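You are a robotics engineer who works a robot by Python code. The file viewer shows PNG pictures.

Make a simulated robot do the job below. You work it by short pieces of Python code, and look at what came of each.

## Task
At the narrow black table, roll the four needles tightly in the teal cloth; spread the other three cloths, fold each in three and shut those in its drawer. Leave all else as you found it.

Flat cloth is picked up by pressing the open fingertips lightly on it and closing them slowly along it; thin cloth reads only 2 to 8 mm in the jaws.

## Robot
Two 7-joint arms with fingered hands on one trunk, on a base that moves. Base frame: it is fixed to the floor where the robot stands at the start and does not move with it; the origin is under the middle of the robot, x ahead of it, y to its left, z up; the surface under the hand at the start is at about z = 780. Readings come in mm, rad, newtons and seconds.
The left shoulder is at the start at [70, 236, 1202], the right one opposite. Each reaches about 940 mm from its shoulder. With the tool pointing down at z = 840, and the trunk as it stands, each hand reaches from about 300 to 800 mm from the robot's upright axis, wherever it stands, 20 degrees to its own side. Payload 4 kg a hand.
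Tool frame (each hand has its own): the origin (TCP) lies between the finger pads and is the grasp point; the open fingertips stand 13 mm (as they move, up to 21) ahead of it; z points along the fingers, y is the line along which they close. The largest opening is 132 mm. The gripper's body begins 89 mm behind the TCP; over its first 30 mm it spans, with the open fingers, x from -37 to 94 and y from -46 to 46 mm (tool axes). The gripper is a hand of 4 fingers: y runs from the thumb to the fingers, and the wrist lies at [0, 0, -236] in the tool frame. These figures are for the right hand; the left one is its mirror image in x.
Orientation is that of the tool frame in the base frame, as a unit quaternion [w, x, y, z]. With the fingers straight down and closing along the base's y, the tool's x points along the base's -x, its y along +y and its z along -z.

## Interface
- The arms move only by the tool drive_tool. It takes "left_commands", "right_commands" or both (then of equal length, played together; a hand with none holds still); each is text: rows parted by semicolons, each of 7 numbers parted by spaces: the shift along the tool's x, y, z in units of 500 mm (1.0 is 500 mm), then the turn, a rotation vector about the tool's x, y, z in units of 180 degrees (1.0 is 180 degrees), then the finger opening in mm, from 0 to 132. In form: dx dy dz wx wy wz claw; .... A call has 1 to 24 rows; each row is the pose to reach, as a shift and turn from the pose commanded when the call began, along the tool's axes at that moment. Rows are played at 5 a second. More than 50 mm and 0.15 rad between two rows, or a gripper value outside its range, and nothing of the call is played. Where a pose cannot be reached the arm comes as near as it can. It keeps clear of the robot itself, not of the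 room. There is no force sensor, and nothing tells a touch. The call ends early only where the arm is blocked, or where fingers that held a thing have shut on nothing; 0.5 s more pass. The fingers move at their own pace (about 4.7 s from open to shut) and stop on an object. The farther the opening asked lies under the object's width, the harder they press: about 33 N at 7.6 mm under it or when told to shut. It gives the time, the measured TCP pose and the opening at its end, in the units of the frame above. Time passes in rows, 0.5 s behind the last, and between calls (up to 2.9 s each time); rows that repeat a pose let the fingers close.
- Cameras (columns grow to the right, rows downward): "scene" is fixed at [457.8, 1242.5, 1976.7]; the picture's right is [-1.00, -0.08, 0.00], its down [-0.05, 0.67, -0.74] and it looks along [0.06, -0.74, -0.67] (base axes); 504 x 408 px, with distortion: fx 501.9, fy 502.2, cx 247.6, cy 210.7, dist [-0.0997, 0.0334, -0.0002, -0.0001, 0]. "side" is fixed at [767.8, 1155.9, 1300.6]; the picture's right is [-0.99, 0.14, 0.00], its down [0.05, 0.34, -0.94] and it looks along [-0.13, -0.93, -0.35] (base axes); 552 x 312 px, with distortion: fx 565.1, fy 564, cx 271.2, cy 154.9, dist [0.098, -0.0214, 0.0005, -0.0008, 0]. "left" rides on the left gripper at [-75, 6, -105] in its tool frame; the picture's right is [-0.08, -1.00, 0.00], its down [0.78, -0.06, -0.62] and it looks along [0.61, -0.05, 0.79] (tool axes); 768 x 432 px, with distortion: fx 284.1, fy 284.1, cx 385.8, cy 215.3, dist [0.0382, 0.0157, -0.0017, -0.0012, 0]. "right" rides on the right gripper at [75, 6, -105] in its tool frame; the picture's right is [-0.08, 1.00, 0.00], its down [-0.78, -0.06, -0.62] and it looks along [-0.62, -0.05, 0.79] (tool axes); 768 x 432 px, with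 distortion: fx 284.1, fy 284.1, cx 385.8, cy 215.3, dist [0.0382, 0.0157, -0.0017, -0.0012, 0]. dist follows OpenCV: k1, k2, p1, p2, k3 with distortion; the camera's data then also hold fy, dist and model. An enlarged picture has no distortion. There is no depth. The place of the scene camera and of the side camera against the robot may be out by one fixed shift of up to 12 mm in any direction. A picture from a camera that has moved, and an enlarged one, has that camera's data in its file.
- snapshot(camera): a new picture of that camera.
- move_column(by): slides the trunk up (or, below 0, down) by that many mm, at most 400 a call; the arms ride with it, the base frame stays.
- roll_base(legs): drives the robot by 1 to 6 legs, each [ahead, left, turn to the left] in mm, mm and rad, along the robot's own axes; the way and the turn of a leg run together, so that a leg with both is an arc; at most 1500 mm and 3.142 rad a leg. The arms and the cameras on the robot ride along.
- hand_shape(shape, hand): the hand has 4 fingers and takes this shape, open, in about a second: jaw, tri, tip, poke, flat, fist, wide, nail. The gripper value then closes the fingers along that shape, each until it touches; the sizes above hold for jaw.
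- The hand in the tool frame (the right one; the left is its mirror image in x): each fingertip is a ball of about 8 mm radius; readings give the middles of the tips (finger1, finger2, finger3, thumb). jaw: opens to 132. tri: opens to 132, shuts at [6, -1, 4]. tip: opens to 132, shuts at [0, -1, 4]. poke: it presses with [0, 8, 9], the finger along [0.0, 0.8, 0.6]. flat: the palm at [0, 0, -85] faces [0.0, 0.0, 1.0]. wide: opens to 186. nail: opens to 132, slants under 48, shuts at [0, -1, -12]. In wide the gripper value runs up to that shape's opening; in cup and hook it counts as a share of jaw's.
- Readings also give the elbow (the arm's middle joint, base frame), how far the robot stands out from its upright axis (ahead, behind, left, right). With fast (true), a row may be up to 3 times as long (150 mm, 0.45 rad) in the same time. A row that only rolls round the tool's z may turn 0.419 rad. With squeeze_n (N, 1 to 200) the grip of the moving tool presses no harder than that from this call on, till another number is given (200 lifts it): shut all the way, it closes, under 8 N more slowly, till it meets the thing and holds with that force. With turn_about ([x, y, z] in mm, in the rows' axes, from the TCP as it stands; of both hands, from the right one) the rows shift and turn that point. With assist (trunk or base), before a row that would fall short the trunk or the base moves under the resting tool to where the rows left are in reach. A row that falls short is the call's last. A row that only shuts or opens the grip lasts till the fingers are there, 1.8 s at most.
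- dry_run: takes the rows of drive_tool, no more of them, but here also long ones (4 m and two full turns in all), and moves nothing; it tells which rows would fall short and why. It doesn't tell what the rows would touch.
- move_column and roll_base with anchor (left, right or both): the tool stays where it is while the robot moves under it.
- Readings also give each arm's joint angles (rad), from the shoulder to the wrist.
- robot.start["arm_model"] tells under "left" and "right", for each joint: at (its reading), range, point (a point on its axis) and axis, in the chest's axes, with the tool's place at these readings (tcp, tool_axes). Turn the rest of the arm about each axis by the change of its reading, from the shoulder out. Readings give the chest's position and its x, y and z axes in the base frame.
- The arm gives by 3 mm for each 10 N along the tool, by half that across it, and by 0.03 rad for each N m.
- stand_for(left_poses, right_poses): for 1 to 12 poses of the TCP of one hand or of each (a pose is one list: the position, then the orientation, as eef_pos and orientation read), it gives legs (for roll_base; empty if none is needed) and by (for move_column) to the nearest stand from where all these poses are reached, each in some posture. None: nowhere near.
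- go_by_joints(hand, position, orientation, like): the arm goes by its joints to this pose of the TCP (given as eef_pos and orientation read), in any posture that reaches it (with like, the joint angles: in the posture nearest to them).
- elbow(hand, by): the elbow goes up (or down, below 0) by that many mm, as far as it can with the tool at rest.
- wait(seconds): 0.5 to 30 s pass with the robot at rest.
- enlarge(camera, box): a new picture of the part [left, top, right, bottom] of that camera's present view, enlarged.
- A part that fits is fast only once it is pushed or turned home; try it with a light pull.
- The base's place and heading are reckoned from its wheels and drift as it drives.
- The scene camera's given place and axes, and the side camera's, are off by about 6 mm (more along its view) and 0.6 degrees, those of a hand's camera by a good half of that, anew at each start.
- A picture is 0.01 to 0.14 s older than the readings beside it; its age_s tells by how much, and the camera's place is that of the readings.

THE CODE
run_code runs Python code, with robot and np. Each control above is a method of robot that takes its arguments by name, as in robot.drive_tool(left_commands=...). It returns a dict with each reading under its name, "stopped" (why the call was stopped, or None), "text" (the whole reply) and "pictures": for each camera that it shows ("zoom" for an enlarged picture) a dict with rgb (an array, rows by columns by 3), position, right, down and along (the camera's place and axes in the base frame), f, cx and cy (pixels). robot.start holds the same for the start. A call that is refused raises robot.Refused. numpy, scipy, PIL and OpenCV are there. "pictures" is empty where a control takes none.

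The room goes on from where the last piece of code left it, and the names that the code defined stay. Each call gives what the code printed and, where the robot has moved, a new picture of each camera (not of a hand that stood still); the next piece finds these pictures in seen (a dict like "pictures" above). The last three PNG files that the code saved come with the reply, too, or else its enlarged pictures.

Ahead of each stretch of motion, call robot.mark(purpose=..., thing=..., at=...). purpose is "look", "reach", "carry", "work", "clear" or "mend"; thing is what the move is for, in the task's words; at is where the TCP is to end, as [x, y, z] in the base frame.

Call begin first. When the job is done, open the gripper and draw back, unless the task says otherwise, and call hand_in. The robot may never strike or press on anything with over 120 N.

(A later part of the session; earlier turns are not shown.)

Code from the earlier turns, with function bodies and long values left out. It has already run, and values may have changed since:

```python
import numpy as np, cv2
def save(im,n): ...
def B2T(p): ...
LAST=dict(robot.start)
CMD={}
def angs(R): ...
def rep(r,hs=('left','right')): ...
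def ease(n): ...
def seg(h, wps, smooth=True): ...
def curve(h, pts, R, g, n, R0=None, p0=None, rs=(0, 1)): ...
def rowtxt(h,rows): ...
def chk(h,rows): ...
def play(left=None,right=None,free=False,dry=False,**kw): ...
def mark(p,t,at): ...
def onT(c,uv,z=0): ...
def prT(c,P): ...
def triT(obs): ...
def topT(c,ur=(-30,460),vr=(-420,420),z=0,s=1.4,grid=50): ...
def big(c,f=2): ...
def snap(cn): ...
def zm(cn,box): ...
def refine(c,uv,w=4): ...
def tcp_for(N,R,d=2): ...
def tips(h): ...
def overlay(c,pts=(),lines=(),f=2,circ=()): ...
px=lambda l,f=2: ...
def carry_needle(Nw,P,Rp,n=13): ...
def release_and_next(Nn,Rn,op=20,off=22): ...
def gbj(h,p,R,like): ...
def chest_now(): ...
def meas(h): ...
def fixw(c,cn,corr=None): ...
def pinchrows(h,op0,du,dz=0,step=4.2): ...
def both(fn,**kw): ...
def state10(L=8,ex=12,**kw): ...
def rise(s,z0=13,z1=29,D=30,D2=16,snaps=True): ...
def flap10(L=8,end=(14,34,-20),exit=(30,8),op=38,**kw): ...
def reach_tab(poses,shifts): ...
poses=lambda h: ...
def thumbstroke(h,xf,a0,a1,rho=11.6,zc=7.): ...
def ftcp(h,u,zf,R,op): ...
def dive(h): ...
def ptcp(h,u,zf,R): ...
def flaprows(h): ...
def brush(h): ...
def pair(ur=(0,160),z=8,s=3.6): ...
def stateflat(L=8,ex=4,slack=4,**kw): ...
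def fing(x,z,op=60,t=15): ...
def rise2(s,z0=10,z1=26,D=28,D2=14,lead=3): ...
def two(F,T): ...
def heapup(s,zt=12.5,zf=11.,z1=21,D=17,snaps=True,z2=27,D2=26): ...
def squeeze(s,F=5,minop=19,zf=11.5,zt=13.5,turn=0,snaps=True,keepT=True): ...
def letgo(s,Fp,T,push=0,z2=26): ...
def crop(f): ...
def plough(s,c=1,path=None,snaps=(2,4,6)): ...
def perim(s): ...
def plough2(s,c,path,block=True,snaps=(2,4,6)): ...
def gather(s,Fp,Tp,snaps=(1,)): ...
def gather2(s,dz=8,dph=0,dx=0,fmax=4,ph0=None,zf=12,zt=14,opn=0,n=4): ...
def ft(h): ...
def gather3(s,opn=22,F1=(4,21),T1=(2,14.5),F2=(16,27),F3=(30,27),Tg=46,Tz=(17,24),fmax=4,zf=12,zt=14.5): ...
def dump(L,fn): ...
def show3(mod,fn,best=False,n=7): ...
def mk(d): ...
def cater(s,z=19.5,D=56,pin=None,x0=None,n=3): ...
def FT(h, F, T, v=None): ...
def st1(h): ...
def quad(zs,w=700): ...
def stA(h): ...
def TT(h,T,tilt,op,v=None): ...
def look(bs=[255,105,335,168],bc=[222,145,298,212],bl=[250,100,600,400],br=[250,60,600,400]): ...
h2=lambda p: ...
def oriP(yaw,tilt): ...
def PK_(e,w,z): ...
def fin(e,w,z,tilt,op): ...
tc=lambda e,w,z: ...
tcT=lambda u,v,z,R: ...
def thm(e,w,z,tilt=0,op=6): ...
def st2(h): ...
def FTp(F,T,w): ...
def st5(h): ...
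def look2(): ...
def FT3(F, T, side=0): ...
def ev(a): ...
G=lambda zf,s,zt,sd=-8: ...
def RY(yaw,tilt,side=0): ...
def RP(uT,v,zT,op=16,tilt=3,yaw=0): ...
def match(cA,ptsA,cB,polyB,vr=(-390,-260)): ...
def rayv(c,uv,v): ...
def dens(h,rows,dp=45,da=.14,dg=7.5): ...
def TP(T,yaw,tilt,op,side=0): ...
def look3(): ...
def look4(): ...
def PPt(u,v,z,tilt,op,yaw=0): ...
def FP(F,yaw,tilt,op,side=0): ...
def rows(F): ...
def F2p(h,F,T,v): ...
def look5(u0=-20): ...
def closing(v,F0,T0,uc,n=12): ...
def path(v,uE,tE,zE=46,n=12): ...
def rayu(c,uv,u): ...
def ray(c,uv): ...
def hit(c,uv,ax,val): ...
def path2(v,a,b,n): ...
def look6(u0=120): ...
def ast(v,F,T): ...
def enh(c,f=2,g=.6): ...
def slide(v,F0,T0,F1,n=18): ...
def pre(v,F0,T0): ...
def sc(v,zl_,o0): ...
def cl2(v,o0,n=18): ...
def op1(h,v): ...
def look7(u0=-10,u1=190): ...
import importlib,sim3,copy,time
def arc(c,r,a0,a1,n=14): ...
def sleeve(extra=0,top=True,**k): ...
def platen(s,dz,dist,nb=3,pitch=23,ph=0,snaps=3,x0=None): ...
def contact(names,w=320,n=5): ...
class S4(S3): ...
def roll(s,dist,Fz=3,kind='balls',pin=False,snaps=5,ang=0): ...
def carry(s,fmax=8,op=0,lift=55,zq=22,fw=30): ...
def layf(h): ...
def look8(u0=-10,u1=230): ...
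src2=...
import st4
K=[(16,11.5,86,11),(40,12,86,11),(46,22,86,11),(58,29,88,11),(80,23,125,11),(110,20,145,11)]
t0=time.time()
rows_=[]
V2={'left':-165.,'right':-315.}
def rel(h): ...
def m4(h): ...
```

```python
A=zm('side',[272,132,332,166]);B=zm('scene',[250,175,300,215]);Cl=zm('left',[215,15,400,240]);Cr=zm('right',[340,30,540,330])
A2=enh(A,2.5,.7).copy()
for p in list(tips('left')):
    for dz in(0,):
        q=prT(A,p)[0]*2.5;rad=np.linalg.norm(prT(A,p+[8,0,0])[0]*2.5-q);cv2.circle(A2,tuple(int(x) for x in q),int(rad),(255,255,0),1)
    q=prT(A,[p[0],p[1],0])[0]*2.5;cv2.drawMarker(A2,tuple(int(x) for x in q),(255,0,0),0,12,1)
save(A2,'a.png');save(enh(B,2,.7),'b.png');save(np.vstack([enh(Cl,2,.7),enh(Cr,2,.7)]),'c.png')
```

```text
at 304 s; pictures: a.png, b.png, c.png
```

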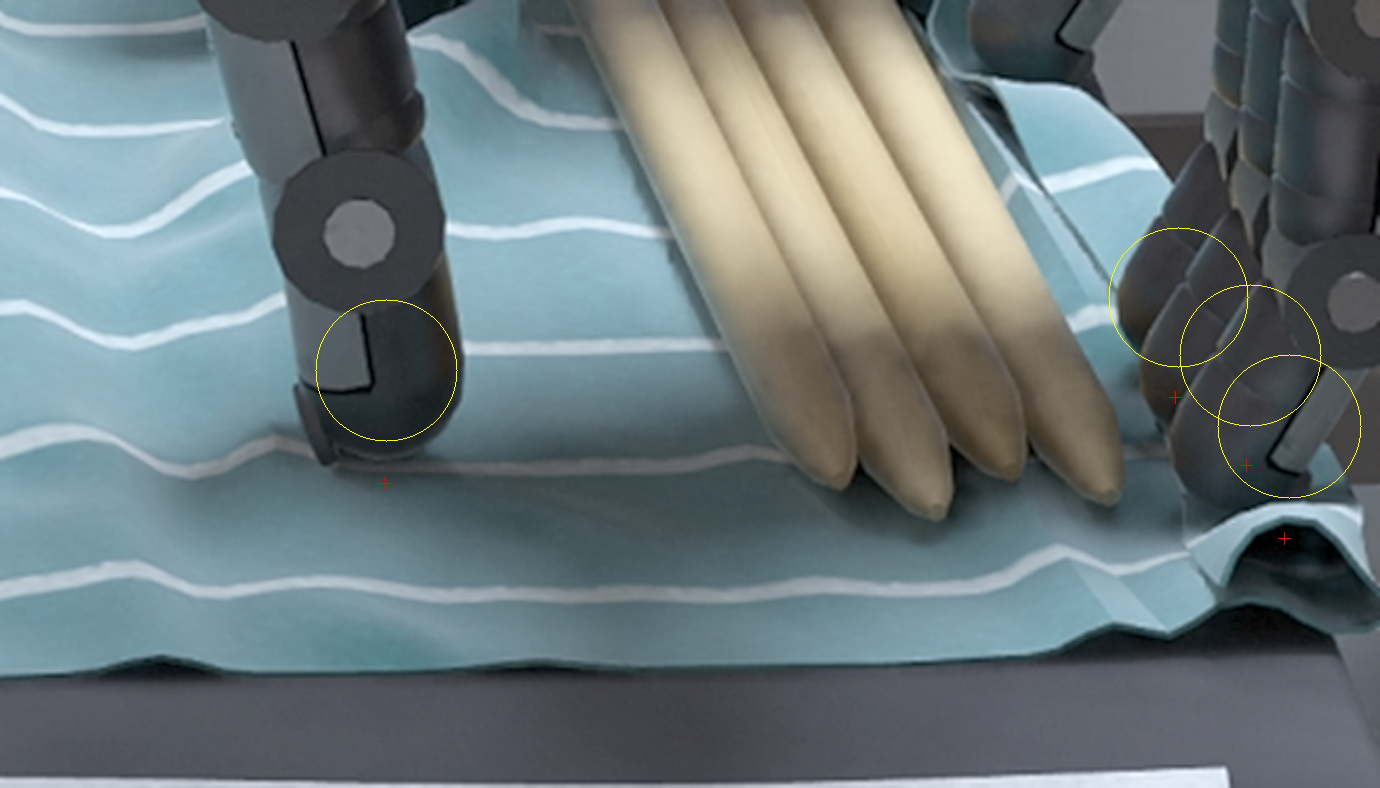

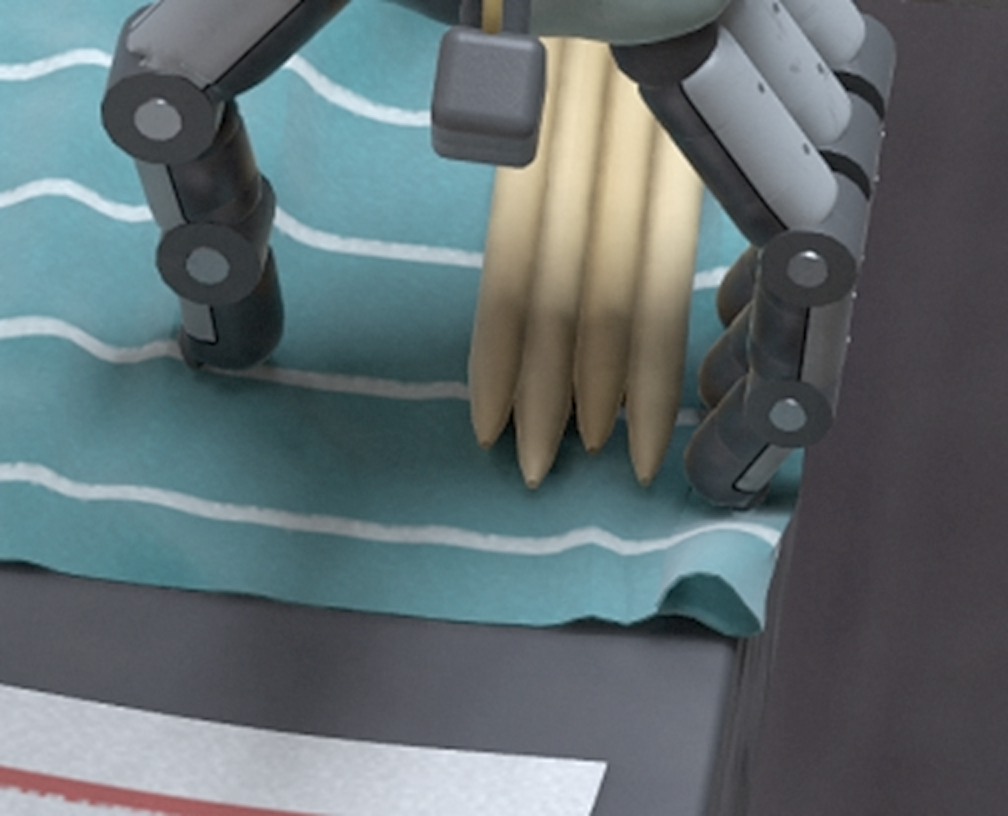

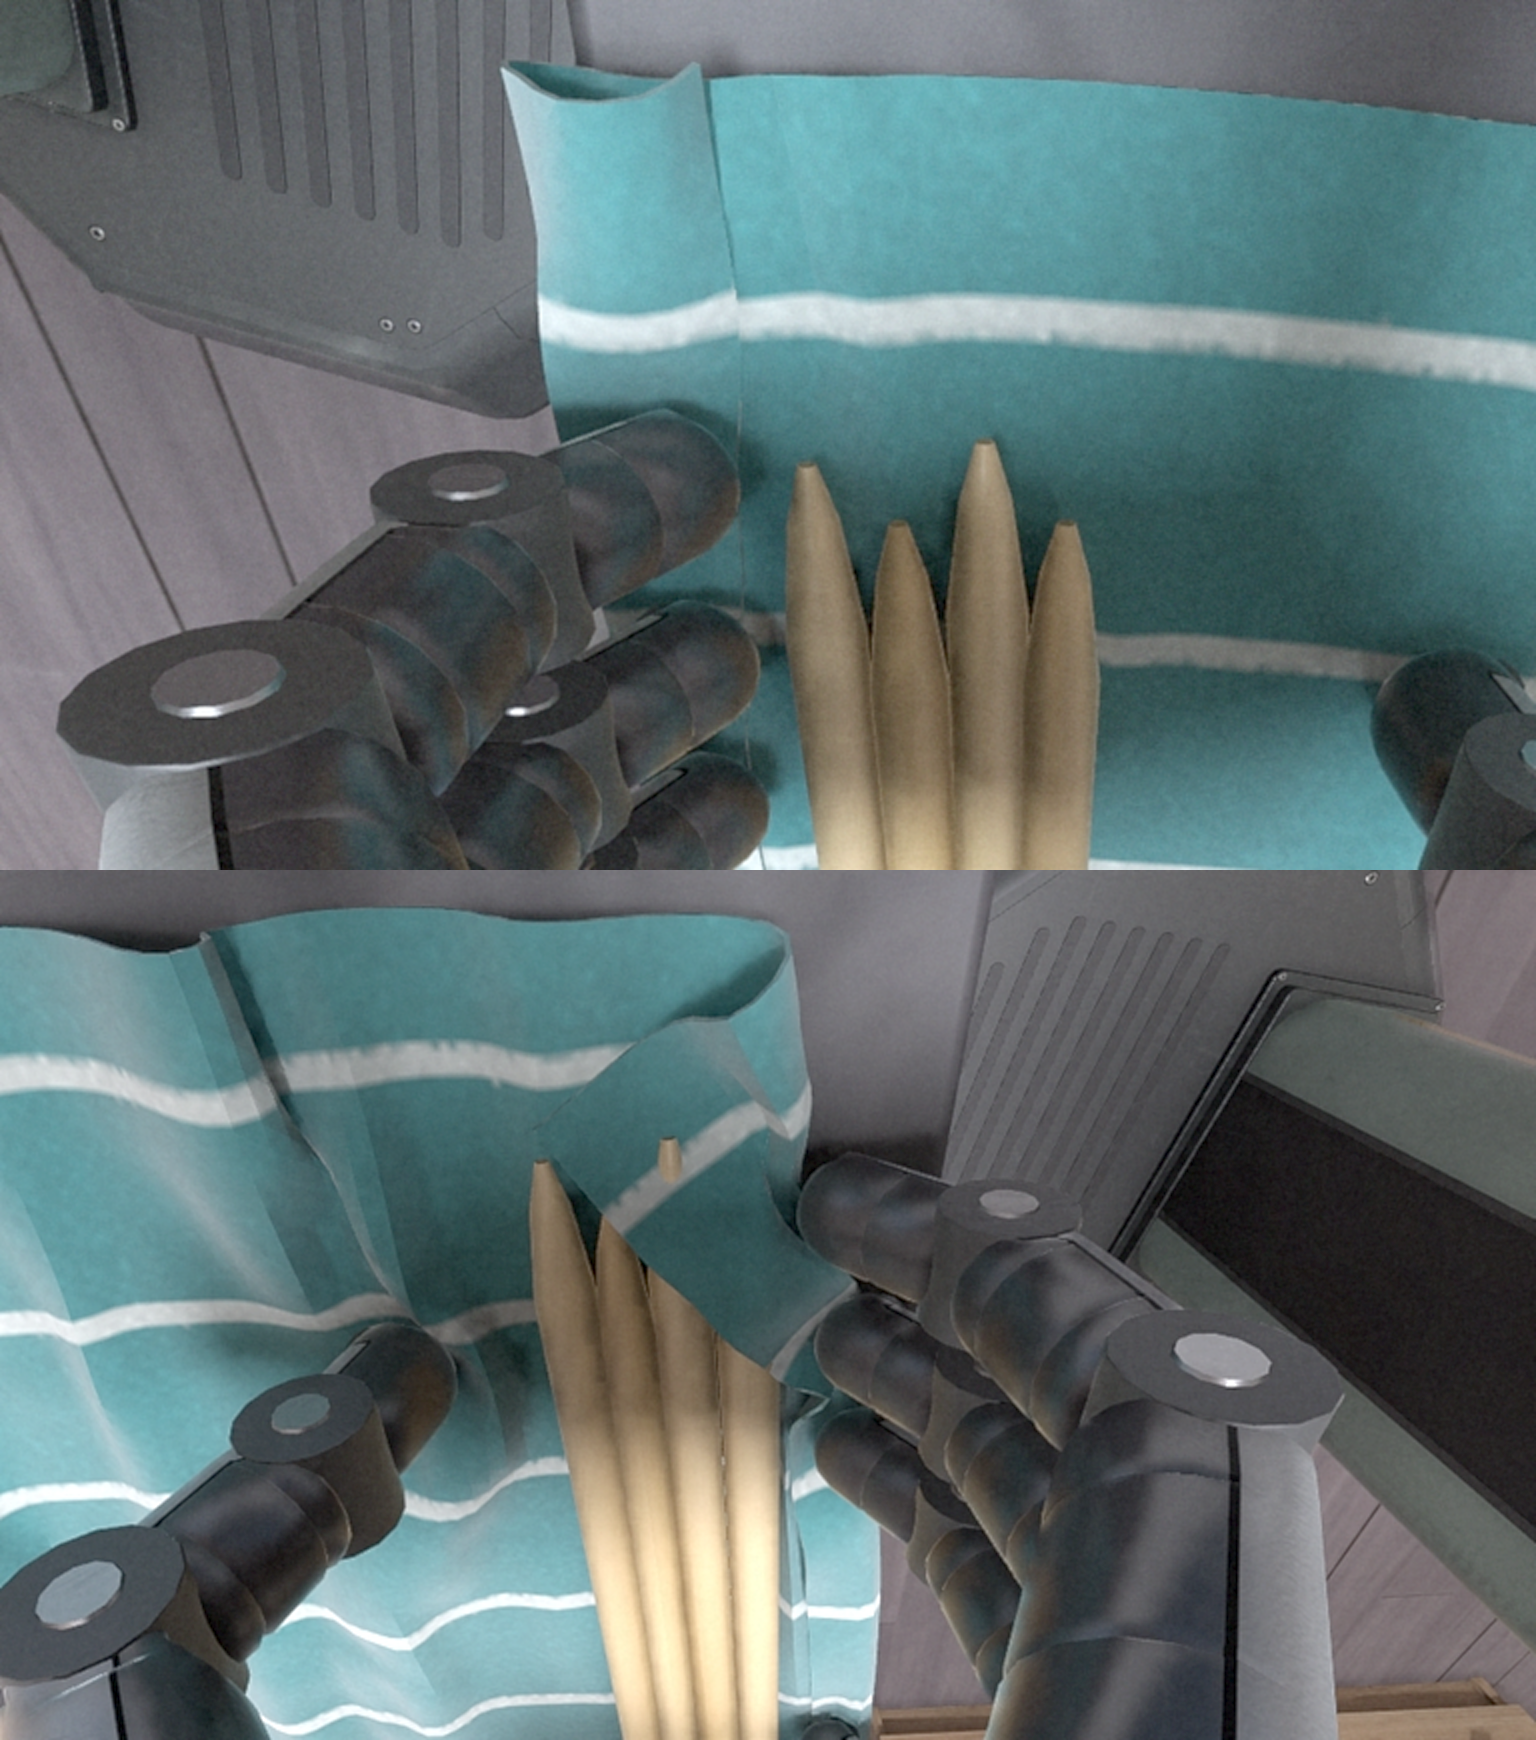

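```python
def m5(h):
    v=V2[h];d=0 if h=='left' else 5;zt=8.6 if h=='left' else 8.3
    F=[(7+d*.4,15.5),(11+d,15),(11+d,11.5),(17+d,11.3),(26+d,11.3),(33+d,11.3),(33+d,11.2)]+[(33+d-(38+d)*i/8,11.2) for i in range(1,9)]
    T=[(100,11.5),(100,10.8),(100,10.3),(106,10.3),(115,10.3),(122,10),(122,zt)]+[(122,zt)]*8
    return ast(v,F,T)
print([round(x[2]) for x in m5('right')])
mark('work','teal cloth',m5('left')[-1][0])
r=both(m5);print(tips('left').round(1),tips('right').round(1));look7(-20,200)
```

```text
[73, 66, 66, 66, 66, 66, 66, 71, 77, 82, 88, 93, 98, 104, 109]
left t=307.7 [  58.1 -164.8   14.5] {'tilt': -1.6, 'side': -0.1, 'yaw': 179.7} open 106.7 err [0.5 0.2 0.1] q [ 1.82  0.23 -2.12  2.01 -1.02  0.04  0.38]
right t=307.7 [  57.4 -315.7   15.7] {'tilt': -1.3, 'side': 0.1, 'yaw': 179.9} open 106.1 err [-0.3 -0.7  1.4] q [ 1.73  0.43 -2.02  1.97 -1.17  0.01 -0.3 ]
[[  -6.8 -141.5   10.8]
 [  -8.4 -164.5   11.3]
 [  -7.  -187.2   11.5]
 [ 127.8 -165.1   10.8]] [[  -5.3 -338.7   10.8]
 [  -5.  -315.8   11.4]
 [  -4.4 -293.1   12.8]
 [ 128.2 -315.4   12.2]]
at 309 s; pictures: scene, right, left, side, z.png, pair.png
```

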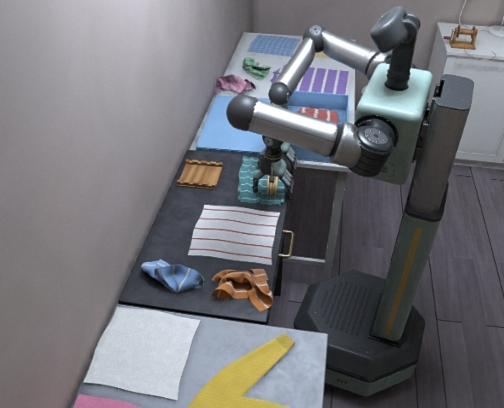

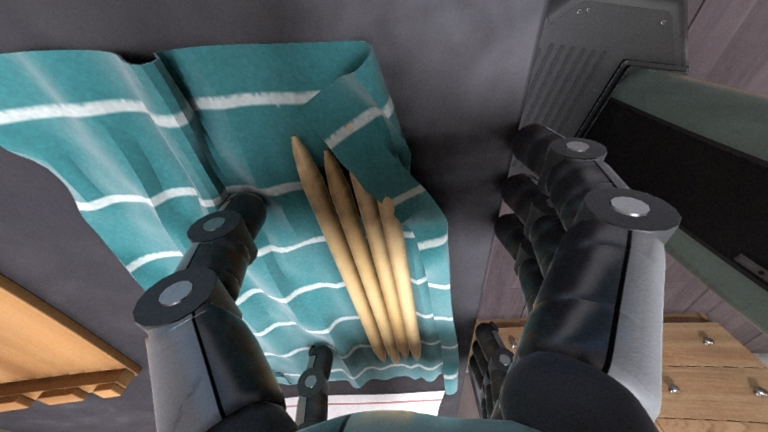

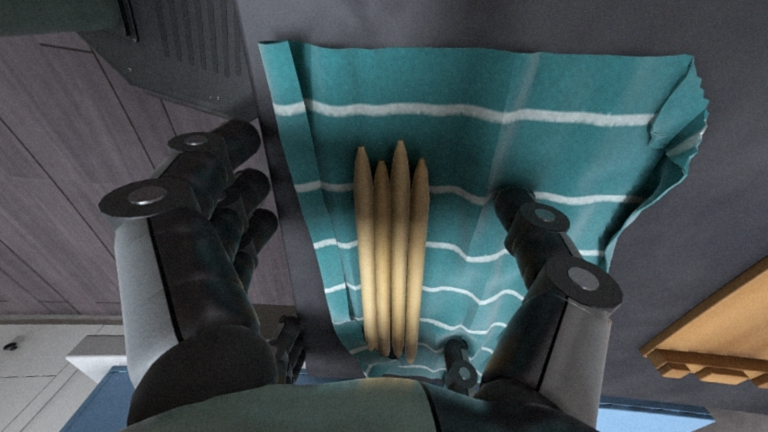

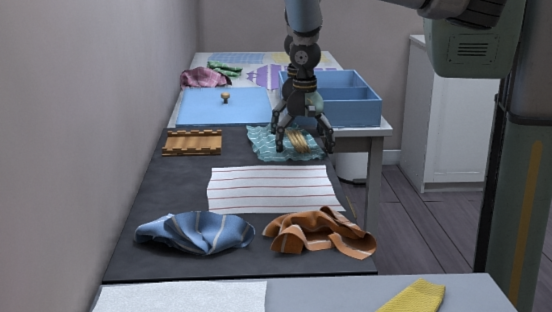

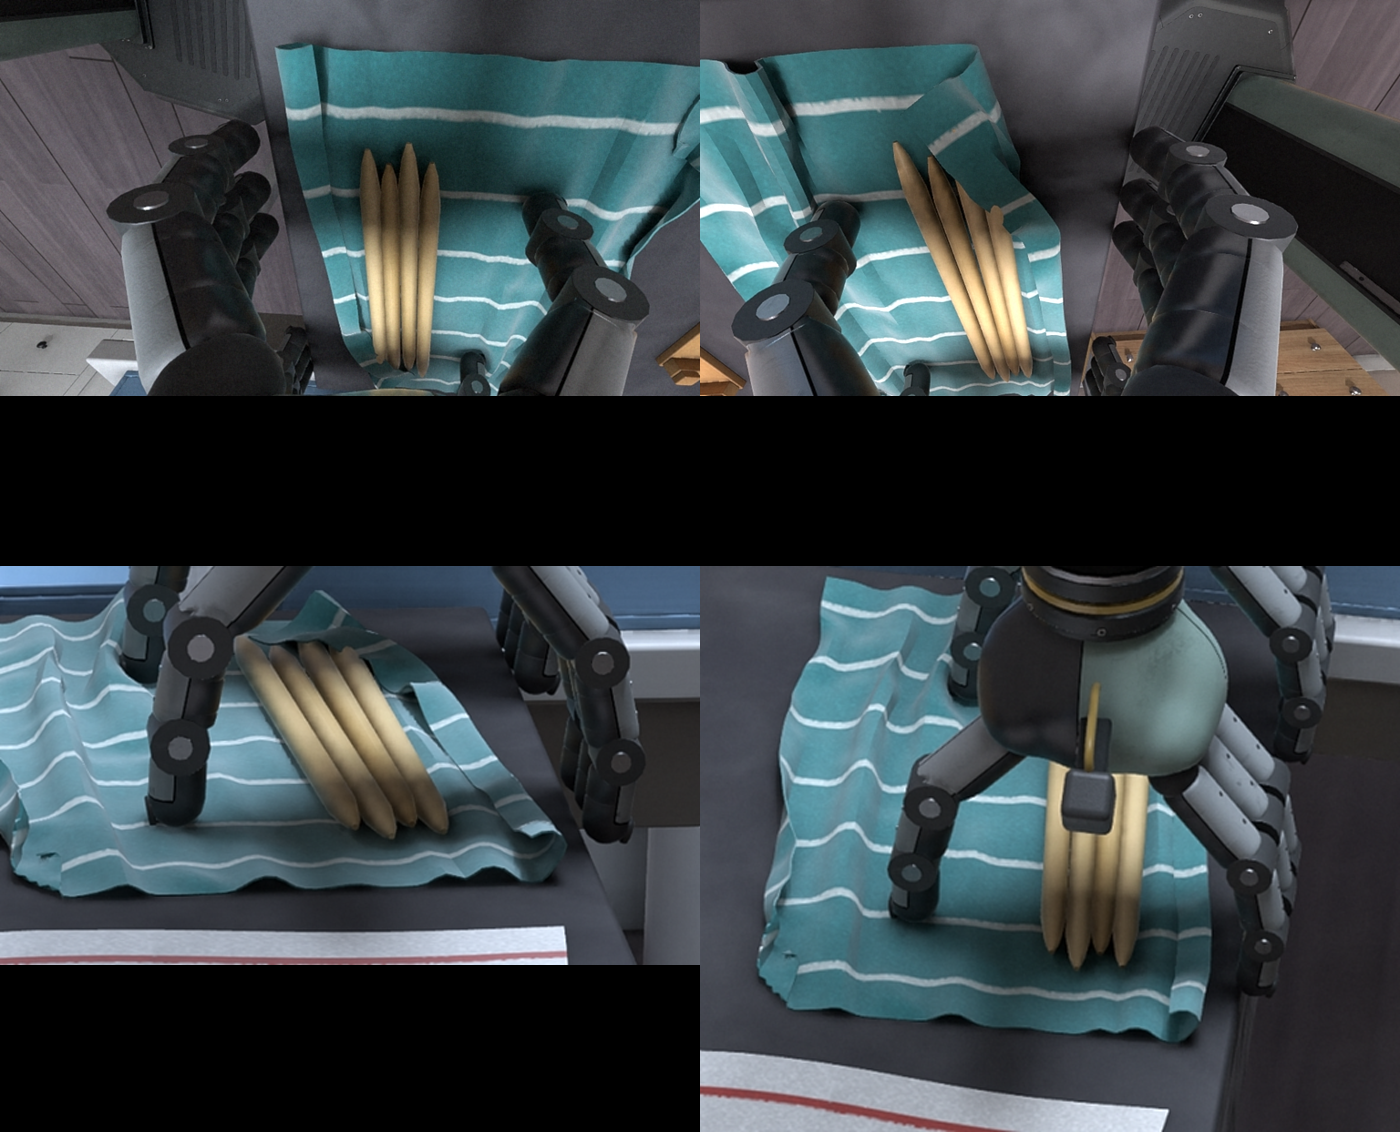

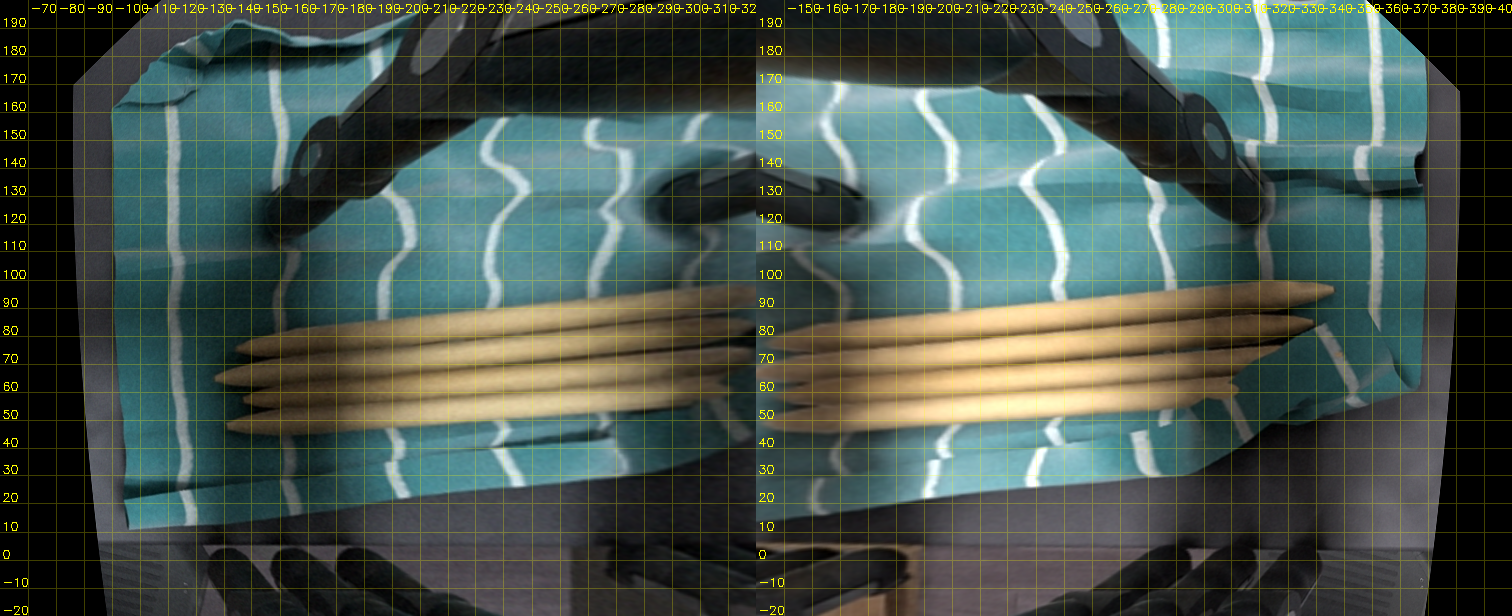

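```python
V2={'left':-152.,'right':-287.}
for t in(30,40,50):
    f=lambda h:[PPt(-3,V2[h],8,t,20)]
    a={h+'_commands':rowtxt(h,f(h)) for h in('left','right')}
    print(t,robot.dry_run(**a)['text'][:420].replace('\n',' | '))
print(LAST['chest position'],LAST['trunk travel left (down, up)'],B2T(LAST['chest position']))
Cl=zm('left',[230,30,450,380]);Cr=zm('right',[270,30,490,380]);A=zm('side',[275,122,325,165])
save(np.vstack([enh(Cr,2,.7),enh(A,2.78,.7)[:,:1535].repeat(1,1)]) if 0 else enh(Cr,2,.7),'c.png');save(enh(A,2.5,.7),'a.png')
```

```text
30 right hand would fall short: row 1 (row 1: the arm would meet the other arm; short by 3.0 mm and 0.017 rad; another posture of the arm reaches the last pose; with assist the robot looks for a place from which the rows are in reach) | left fingertips at the last pose, as now bent (base frame): [[373.0, -141.0, 772.0], [371.0, -164.0, 772.0], [370.0, -187.0, 773.0], [480.0, -173.0, 837.0]] | right fingertips at the last po
40 left hand would fall short: row 1 (row 1: the arm would meet the robot's body; short by 9.0 mm and 0.105 rad; the last pose is in reach with the trunk moved by 50.0 mm; with assist the robot looks for a place from which the rows are in reach) | right hand would fall short: row 1 (row 1: the arm would meet the other arm; short by 13.0 mm and 0.14 rad; another posture of the arm reaches the last pose; with assist the rob
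50 left hand would fall short: row 1 (row 1: joint 2, 5 at its end (1 is at the shoulder); short by 19.0 mm and 0.244 rad; the last pose is in reach with the trunk moved by 100.0 mm; with assist the robot looks for a place from which the rows are in reach) | right hand would fall short: row 1 (row 1: the arm would meet the other arm; short by 22.0 mm and 0.262 rad; another posture of the arm reaches the last pose; with as
[92.1, -102.5, 1202.7] [-681.0, 259.0] [-341.261 -114.641  406.7  ]
at 309 s; pictures: scene, side, c.png, a.png
```

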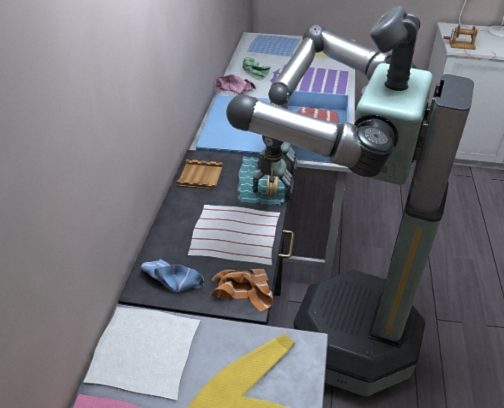

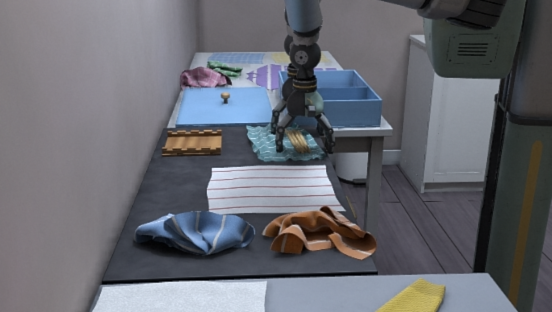

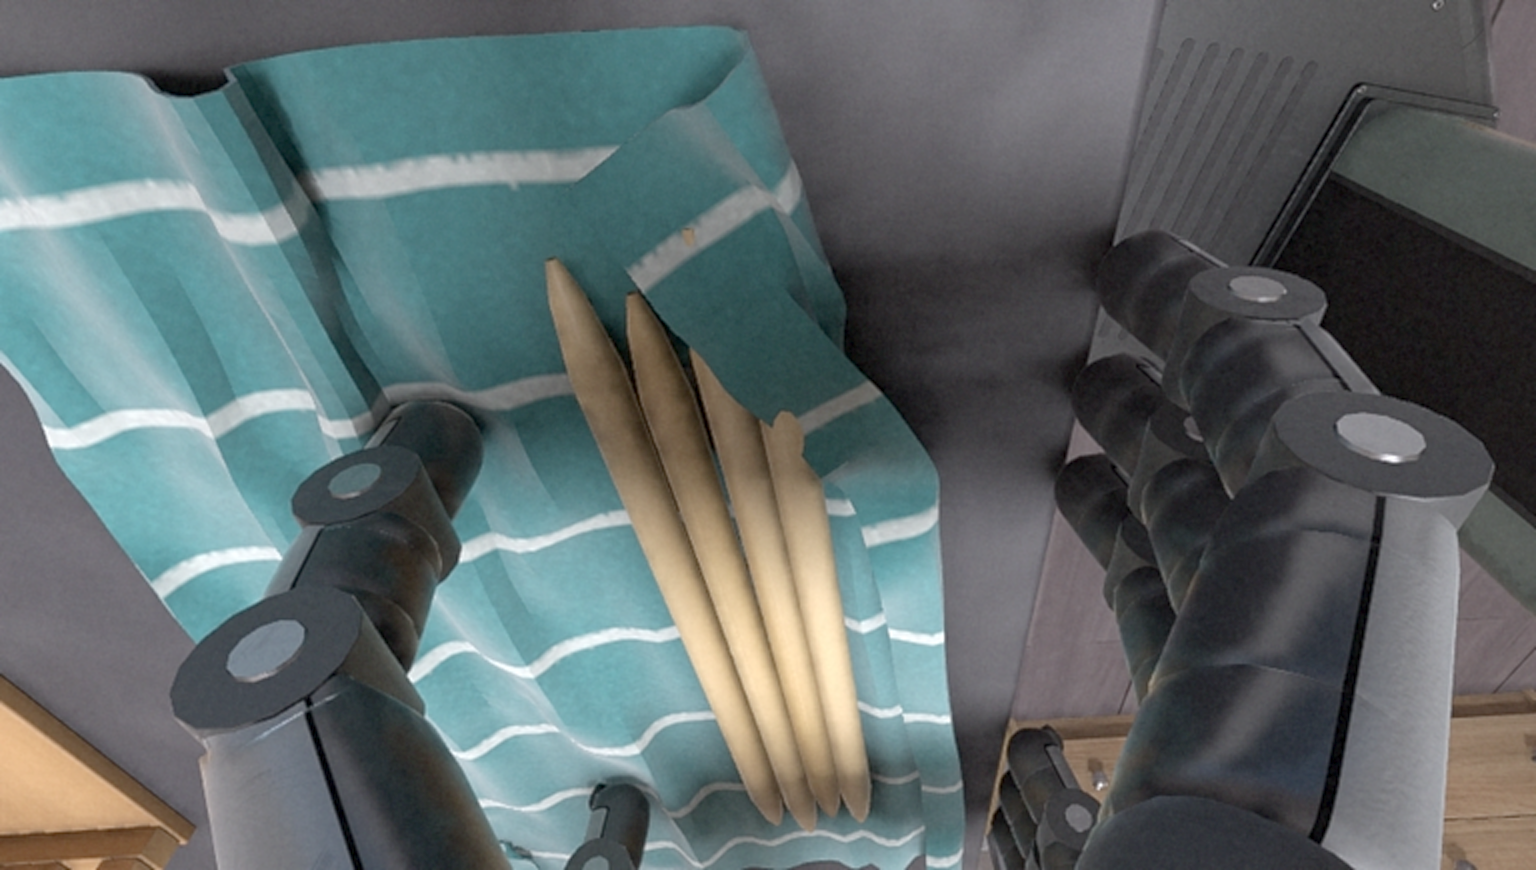

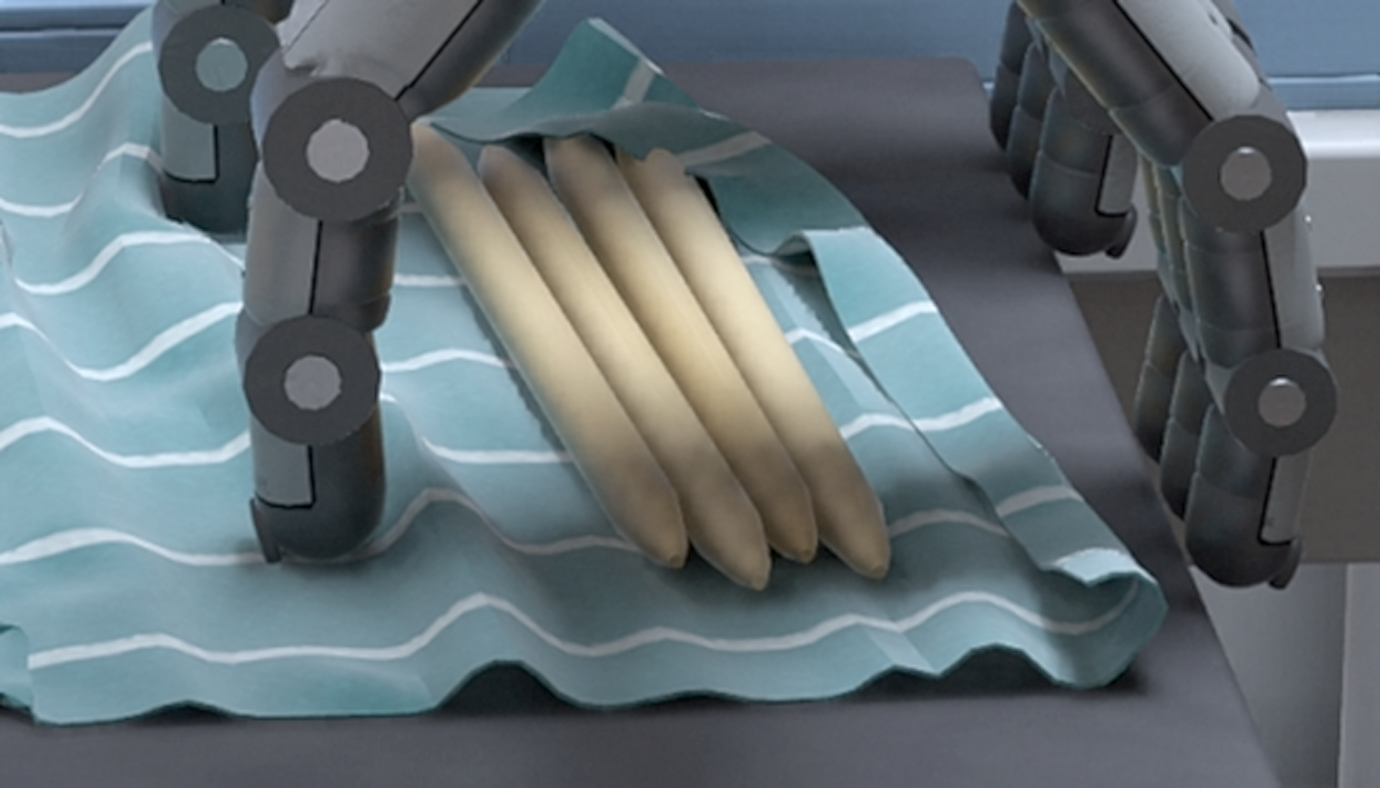

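```python
V3={'left':-133.,'right':-268.};SD={'left':-3,'right':3};UT={'left':37.,'right':42.5}
def ap(h):
    v0=CMD[h][0][1];v=V3[h];rows=[];n=11
    Tz=[15,24,31,34,35,35,35,34,32,29,26];e_=np.r_[0,ease(n-2),1]
    for i in range(n):
        k=e_[i];o=max(52,109-5.7*(i+1))
        rows.append(TP((122+(UT[h]-122)*k,v0+(v-v0)*k,Tz[i]),0,-1.5+27*k,o,SD[h]*k))
    return rows
for h in('left','right'): print([ (p+R@[0,8+o/2,5]).round()[[0,2]].tolist() for p,R,o in ap(h)])
play(left=ap('left'),right=ap('right'),dry=True)
```

```text
[[1.0, 17.0], [0.0, 22.0], [-2.0, 24.0], [-7.0, 21.0], [-11.0, 17.0], [-16.0, 12.0], [-21.0, 8.0], [-24.0, 4.0], [-26.0, 1.0], [-26.0, -2.0], [-26.0, -5.0]]
[[1.0, 17.0], [1.0, 22.0], [-2.0, 24.0], [-5.0, 21.0], [-9.0, 17.0], [-13.0, 12.0], [-17.0, 8.0], [-19.0, 4.0], [-21.0, 1.0], [-20.0, -2.0], [-20.0, -5.0]]
{'left': array([9.949, 0.066]), 'right': array([10.568,  0.066])} 11
every row is in reach
left fingertips at the last pose, as now bent (base frame): [[381.0, -125.0, 778.0], [379.0, -148.0, 779.0], [378.0, -170.0, 781.0], [493.0, -154.0, 835.0]]
right fingertips at the last pose, as now bent (base frame): [[375.0, -301.0, 778.0], [377.0, -278.0, 780.0], [379.0, -256.0, 782.0], [491.0, -292.0, 838.0]]
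at 309 s; pictures: scene, side
```

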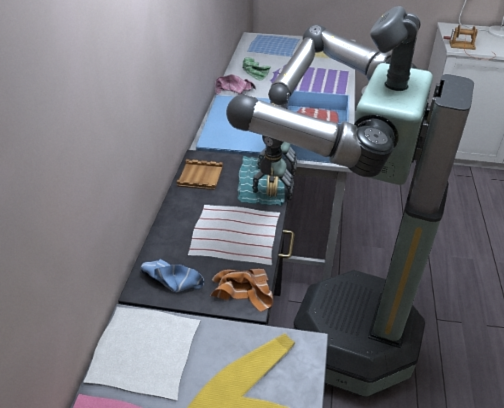

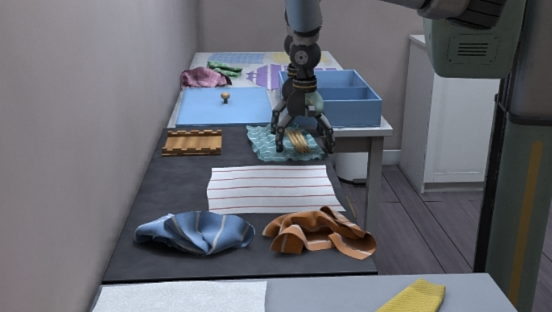

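```python
mark('reach','teal cloth',ap('left')[-1][0])
r=both(ap);print(tips('left').round(1),tips('right').round(1));look7(-20,200)
```

```text
left t=311.6 [   3.2 -134.1   13.9] {'tilt': 25.4, 'side': -3.0, 'yaw': -178.7} open 52.4 err [ 0.4 -0.5 -0.2] q [ 1.83 -0.18 -2.21  2.39 -1.31 -0.52  1.22]
right t=311.6 [   8.4 -268.3   13.6] {'tilt': 25.5, 'side': 3.1, 'yaw': 178.3} open 51.6 err [ 0.1 -0.9 -0.5] q [ 1.67  0.33 -2.11  2.4  -1.18 -0.74  0.21]
[[ -25.3 -112.7   -6.6]
 [ -25.5 -135.3   -6.1]
 [ -25.2 -157.9   -3.2]
 [  36.4 -133.4   25.4]] [[ -19.9 -290.5   -8.6]
 [ -19.3 -266.4   -4.9]
 [ -20.1 -243.3   -5.8]
 [  41.2 -268.1   25. ]]
at 312 s; pictures: scene, right, left, side, z.png, pair.png
```

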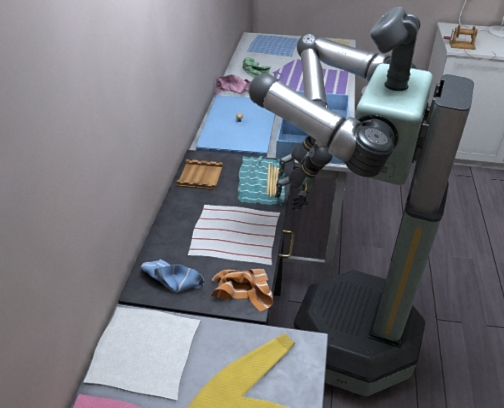

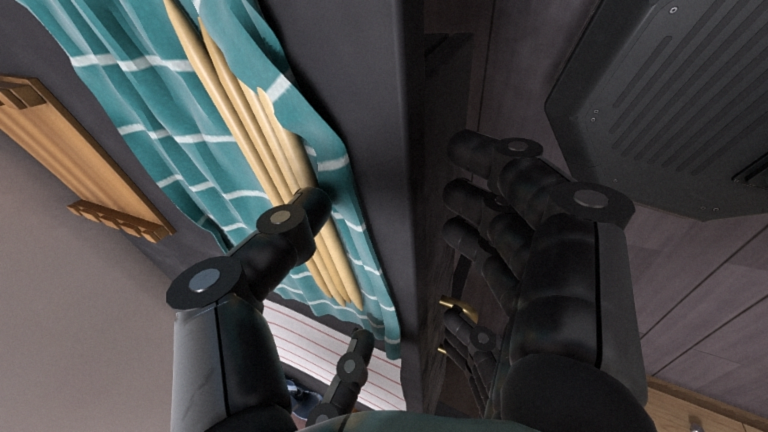

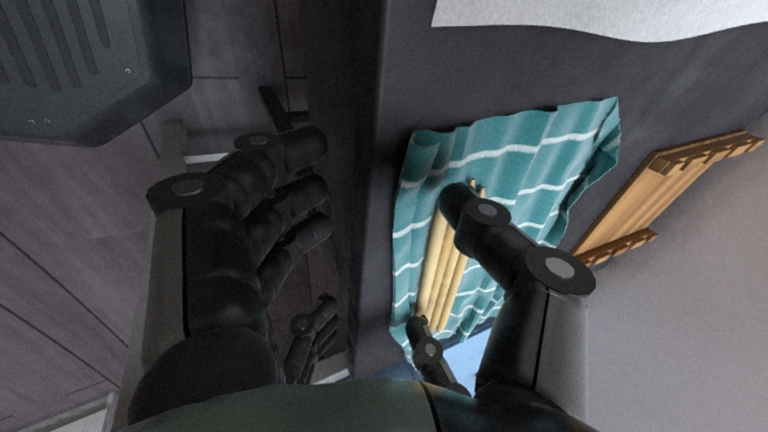

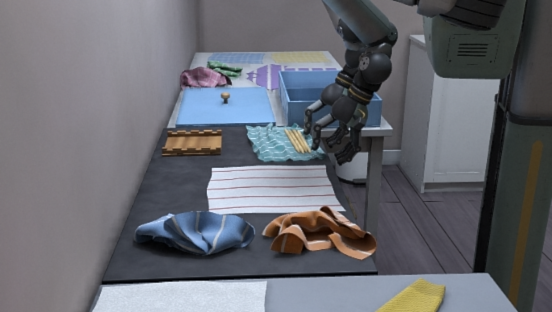

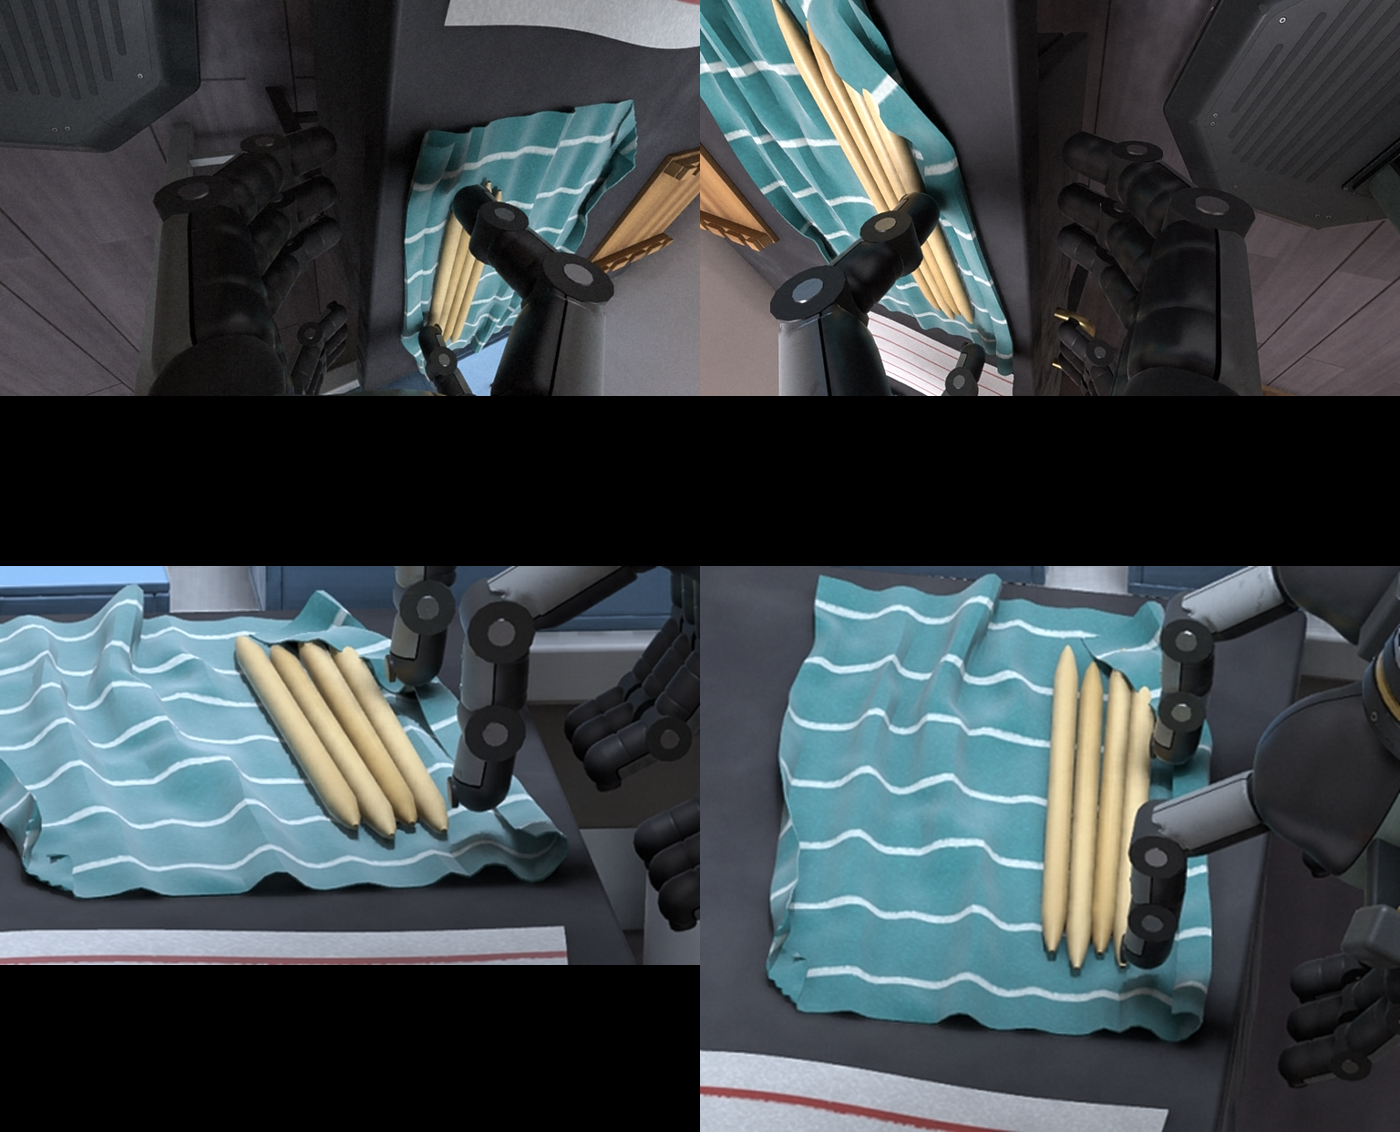

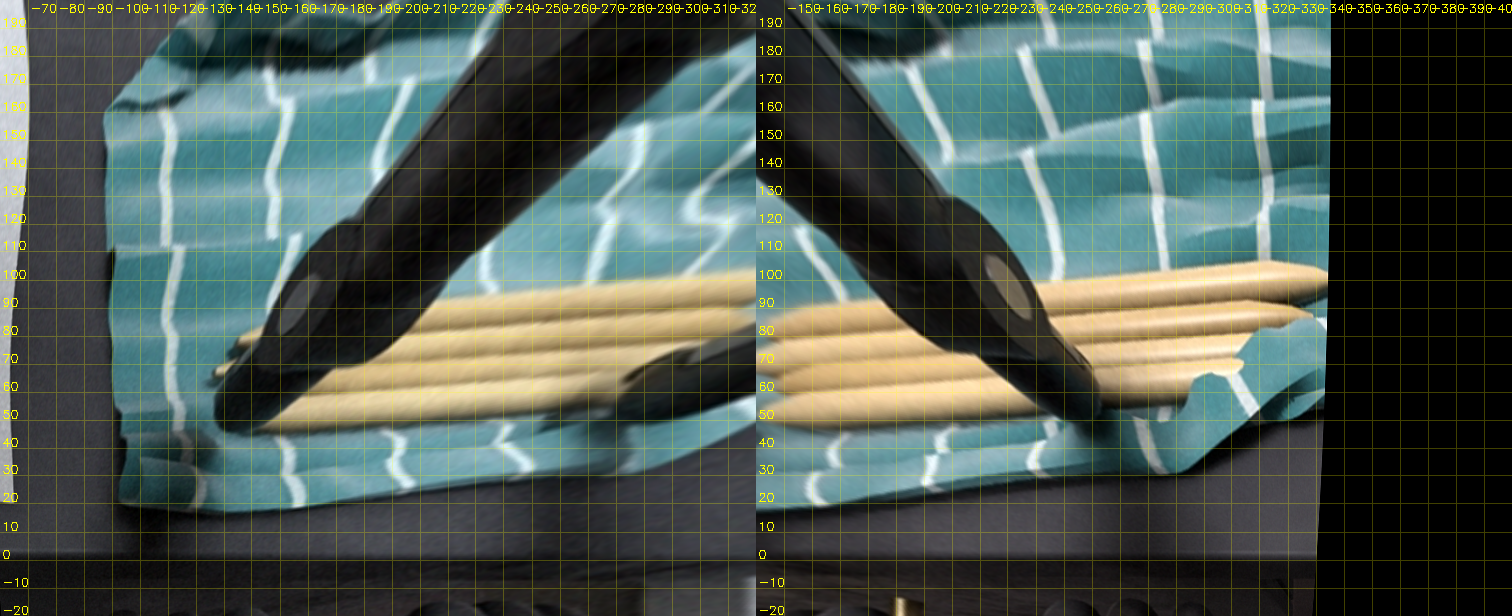

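```python
def sc1(h):
    v=V3[h];u0={'left':36.,'right':42.}[h];u1={'left':1.5,'right':0.}[h];z={'left':10.6,'right':11.4}[h];rows=[]
    for zz in(19,13.5,z): rows.append(TP((u0,v,zz),0,25.5,52,SD[h]))
    for k,o in zip(ease(7),(52,52,52,48,43,38,33)): rows.append(TP((u0+(u1-u0)*k,v,z),0,26,o,SD[h]))
    for o in(27.5,22,16.5,11,5.5,0,0,0): rows.append(TP((u1,v,z+(.6 if o<10 else 0)),0,26,o,SD[h]))
    return rows
play(left=sc1('left'),right=sc1('right'),dry=True)
mark('reach','teal cloth',sc1('left')[-1][0])
r=both(sc1,squeeze_n=10);print(tips('left').round(1),tips('right').round(1))
save(quad([zm('left',[260,80,540,385]),zm('right',[240,40,520,380]),zm('side',[285,122,340,170]),zm('scene',[255,158,305,213])]),'z.png')
```

```text
{'left': array([7.071, 0.009]), 'right': array([7.102, 0.009])} 18
every row is in reach
left fingertips at the last pose, as now bent (base frame): [[395.0, -125.0, 786.0], [393.0, -148.0, 786.0], [391.0, -170.0, 789.0], [454.0, -151.0, 820.0]]
right fingertips at the last pose, as now bent (base frame): [[381.0, -303.0, 787.0], [383.0, -280.0, 789.0], [385.0, -257.0, 789.0], [444.0, -287.0, 821.0]]
left t=315.7 [  -9.6 -133.7   11.5] {'tilt': 26.0, 'side': -3.2, 'yaw': -178.6} open 0.0 err [-0.3 -0.7  1.1] q [ 1.81 -0.23 -2.21  2.4  -1.35 -0.53  1.31]
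right t=315.7 [ -10.3 -268.8   11.5] {'tilt': 26.3, 'side': 3.3, 'yaw': 178.2} open 0.0 err [ 0.4 -0.8  0.3] q [ 1.65  0.3  -2.12  2.45 -1.24 -0.8   0.31]
[[  -8.6 -110.6    4.3]
 [ -12.5 -133.9    3.3]
 [ -10.3 -157.5    6.5]
 [   2.5 -133.5   12.4]] [[  -9.2 -291.     5.5]
 [ -12.2 -268.1    3.6]
 [  -8.9 -245.     8.3]
 [   2.4 -268.1   11.5]]
at 316 s; pictures: scene, right, left, side, z.png
```

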